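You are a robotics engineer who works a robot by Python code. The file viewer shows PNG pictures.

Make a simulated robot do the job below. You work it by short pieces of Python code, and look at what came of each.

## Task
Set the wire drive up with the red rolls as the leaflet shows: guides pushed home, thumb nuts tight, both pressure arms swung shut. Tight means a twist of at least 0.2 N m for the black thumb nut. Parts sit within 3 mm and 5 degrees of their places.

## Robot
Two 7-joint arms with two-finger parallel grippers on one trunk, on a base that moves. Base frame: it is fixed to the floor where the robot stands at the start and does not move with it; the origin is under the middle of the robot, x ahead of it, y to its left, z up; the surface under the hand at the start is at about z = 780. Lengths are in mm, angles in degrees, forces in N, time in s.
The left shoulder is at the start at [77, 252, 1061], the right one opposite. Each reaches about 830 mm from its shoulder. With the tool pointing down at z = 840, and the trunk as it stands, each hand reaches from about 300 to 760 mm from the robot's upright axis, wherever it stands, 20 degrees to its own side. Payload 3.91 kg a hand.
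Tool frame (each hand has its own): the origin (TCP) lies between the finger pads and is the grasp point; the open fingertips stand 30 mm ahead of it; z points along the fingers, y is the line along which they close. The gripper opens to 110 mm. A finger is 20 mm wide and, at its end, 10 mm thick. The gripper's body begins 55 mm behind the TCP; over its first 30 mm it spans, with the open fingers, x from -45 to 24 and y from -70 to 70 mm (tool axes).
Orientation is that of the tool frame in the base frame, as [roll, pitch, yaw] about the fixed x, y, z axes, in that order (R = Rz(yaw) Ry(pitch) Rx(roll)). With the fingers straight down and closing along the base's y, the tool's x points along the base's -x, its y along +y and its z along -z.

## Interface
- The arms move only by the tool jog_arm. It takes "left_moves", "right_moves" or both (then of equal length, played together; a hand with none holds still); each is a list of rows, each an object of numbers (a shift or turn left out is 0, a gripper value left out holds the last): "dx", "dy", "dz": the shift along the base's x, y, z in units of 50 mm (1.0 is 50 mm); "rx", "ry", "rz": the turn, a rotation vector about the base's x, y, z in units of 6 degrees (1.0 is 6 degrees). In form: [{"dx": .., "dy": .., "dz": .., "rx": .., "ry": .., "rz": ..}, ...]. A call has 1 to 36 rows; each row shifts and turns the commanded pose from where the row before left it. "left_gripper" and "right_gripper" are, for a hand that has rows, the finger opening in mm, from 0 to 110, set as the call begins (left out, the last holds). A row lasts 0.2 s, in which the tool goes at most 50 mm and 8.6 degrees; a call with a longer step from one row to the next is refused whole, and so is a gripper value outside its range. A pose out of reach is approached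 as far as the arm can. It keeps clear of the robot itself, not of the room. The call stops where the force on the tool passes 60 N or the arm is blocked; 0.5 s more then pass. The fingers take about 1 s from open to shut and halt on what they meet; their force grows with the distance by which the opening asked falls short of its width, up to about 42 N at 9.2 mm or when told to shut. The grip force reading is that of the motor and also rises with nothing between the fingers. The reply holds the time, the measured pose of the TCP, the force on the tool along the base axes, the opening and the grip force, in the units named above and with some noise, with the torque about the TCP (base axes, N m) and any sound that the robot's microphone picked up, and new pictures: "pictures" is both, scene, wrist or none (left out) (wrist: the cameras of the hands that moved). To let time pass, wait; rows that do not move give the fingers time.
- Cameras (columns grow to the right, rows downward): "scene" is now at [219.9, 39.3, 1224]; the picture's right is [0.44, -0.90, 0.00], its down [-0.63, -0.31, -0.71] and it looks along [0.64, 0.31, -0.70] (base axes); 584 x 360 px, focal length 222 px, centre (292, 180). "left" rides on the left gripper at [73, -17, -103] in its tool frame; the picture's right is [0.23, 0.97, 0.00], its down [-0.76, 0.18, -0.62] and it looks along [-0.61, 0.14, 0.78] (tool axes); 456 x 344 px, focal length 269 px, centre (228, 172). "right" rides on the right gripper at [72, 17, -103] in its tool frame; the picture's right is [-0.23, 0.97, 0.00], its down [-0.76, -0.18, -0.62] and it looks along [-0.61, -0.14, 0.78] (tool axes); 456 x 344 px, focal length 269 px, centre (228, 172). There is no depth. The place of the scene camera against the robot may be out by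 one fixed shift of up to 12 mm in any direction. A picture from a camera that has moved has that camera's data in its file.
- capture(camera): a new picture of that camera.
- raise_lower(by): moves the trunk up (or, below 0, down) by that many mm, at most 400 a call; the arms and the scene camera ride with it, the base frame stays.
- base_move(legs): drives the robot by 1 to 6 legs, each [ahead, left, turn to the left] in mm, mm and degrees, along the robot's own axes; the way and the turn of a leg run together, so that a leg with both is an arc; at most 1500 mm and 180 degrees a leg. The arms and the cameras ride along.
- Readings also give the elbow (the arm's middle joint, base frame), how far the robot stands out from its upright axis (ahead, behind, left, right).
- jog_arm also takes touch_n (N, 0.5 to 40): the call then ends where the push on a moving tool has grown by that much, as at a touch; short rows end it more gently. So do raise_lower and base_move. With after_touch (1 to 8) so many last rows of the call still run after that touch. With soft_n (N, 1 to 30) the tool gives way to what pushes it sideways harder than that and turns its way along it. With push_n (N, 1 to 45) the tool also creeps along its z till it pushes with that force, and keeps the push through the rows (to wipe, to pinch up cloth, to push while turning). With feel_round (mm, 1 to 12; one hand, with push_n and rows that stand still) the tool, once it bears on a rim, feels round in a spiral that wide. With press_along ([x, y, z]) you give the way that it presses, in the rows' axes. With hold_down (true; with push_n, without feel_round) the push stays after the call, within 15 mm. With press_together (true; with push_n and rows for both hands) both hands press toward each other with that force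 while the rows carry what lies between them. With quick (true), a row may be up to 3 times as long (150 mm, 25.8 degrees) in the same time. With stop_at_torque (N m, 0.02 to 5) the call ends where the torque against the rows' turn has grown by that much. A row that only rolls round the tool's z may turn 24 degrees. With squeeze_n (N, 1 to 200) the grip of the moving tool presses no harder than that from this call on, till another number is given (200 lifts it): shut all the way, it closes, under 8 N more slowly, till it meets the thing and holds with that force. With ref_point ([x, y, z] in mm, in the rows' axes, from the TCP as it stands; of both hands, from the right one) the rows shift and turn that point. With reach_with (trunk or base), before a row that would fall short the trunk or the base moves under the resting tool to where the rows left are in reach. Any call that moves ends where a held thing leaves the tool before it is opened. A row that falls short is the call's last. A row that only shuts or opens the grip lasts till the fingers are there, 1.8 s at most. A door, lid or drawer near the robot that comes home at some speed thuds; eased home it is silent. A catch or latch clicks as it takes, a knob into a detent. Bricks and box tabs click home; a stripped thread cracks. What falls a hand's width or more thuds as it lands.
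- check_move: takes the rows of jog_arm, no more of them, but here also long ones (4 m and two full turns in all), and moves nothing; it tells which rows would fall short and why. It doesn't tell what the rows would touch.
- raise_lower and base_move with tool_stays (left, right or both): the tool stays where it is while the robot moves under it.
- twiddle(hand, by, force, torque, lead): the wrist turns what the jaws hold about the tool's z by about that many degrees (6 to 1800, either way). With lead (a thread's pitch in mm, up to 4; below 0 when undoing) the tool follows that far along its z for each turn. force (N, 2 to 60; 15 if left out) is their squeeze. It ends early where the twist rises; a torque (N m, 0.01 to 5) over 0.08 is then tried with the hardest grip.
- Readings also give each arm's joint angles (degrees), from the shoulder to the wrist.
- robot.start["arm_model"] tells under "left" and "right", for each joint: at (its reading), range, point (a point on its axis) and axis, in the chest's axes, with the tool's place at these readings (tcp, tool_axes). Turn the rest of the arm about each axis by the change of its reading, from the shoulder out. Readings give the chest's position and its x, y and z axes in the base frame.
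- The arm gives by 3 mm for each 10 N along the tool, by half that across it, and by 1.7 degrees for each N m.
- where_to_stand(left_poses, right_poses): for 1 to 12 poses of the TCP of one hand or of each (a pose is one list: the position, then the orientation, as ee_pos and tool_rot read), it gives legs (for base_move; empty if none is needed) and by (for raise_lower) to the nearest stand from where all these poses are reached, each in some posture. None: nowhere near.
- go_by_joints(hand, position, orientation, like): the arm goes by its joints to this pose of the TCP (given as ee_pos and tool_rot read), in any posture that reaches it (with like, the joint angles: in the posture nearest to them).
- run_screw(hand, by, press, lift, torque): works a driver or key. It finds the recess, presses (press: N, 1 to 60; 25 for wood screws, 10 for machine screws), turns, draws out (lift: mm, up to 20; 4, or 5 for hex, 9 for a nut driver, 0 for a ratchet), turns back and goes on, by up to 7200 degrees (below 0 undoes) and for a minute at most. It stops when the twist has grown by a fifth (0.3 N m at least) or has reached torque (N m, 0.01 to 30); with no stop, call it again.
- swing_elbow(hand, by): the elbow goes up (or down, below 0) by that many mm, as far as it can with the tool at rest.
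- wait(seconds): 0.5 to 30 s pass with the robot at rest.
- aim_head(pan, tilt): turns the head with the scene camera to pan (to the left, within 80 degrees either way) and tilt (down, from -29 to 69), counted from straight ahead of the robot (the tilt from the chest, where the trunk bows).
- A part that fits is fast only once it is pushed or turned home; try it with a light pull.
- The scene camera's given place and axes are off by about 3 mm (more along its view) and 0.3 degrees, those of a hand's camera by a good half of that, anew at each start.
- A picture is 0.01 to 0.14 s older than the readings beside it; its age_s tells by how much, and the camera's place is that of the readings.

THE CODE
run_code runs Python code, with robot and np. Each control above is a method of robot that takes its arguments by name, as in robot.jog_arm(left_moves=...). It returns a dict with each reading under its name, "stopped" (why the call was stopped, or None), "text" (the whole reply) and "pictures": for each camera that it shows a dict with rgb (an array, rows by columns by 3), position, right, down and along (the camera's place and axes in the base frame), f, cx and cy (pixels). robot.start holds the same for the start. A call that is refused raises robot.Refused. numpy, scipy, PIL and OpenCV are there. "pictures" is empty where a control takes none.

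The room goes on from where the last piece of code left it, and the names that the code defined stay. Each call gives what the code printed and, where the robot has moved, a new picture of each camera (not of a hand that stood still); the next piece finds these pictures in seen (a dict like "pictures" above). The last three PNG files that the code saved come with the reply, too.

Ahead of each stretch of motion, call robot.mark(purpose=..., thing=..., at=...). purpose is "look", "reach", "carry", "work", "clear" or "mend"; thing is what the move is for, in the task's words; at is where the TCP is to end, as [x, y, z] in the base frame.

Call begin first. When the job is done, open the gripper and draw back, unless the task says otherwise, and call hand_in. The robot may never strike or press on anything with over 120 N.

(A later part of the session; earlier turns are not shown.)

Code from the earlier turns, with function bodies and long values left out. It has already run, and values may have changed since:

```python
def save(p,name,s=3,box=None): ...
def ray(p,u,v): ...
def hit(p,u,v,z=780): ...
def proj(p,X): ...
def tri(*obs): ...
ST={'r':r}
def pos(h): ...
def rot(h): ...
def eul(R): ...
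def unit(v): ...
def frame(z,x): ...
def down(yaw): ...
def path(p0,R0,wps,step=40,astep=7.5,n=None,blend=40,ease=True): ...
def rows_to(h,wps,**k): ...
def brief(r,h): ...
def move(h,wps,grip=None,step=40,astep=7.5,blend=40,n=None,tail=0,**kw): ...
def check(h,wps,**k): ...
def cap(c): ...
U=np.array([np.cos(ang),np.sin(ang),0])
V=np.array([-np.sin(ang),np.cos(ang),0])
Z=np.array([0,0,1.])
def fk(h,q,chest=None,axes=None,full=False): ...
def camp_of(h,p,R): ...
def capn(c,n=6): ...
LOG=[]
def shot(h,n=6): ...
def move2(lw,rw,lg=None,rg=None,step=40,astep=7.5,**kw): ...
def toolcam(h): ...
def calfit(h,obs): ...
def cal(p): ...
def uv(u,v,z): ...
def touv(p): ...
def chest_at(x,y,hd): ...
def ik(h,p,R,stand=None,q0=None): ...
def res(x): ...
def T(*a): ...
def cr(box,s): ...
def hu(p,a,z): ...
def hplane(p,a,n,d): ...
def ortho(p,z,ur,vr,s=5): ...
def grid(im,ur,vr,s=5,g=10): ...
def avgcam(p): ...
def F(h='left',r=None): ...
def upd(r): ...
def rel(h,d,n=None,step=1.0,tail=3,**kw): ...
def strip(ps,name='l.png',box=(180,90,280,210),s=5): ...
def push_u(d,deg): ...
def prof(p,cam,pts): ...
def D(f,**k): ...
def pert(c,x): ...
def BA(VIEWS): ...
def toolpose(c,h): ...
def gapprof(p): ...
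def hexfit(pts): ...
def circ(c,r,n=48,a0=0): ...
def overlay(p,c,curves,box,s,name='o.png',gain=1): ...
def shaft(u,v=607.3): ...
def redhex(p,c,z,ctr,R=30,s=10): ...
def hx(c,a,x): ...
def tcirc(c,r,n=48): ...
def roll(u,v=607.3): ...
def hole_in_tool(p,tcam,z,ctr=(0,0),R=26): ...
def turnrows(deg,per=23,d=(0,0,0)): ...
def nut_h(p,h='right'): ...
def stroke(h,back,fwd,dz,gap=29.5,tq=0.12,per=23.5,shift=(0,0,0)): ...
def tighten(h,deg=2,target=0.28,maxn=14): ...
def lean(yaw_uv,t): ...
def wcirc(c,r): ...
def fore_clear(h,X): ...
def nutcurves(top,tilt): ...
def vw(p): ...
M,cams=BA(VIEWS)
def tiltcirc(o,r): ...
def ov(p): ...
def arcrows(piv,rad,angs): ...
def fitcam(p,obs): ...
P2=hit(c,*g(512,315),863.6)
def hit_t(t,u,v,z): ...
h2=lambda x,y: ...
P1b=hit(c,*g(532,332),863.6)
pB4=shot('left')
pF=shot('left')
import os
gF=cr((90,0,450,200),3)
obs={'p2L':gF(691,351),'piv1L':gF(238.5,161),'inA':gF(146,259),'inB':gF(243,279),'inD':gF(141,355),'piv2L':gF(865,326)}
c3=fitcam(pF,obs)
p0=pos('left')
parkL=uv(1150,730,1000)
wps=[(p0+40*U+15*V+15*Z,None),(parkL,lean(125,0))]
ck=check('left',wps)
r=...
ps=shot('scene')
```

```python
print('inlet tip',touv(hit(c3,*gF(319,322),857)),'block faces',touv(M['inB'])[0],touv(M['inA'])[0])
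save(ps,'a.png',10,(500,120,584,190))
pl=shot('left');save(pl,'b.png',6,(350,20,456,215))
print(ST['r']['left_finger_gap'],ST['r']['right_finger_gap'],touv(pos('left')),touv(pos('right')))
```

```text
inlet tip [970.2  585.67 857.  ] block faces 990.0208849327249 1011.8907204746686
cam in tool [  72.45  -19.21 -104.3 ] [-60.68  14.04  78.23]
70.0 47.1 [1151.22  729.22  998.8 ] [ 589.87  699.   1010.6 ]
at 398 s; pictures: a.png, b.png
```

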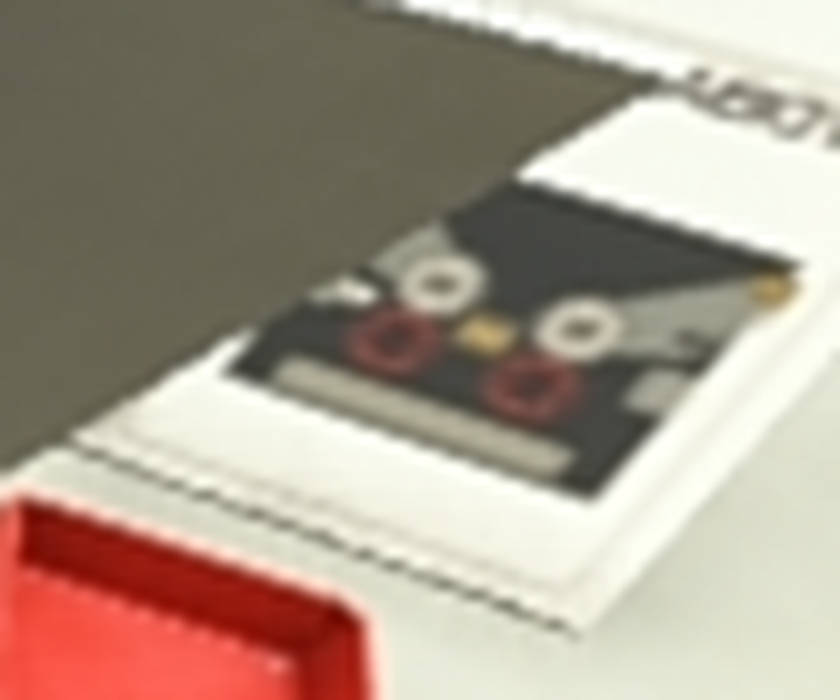

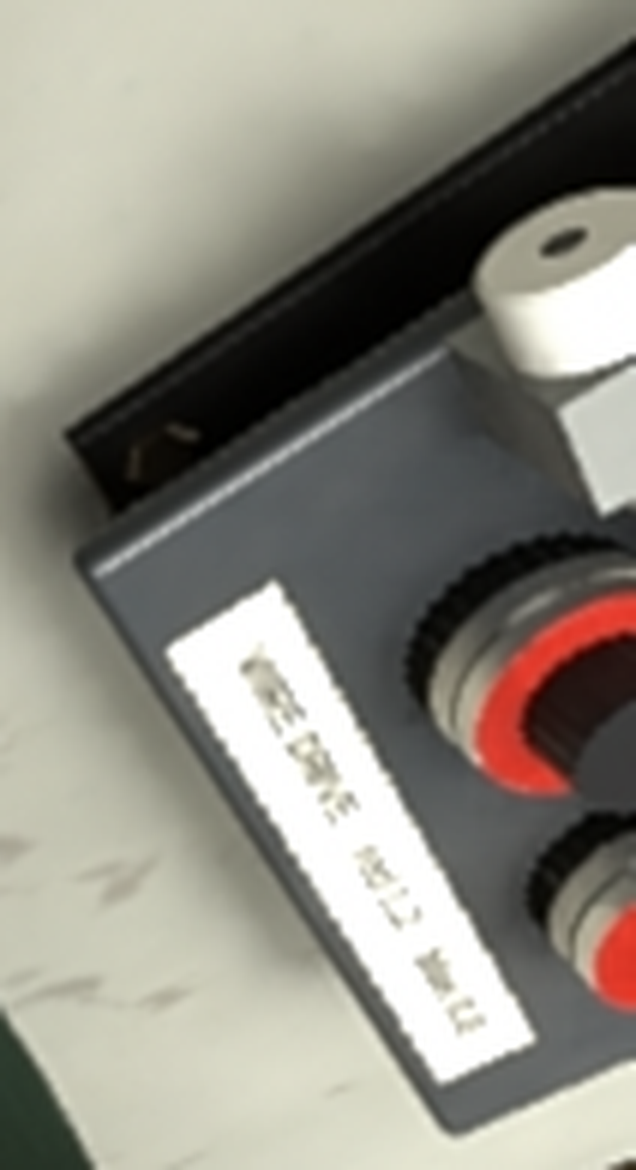

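Request:
hand_in()

```text
Handed in.
```

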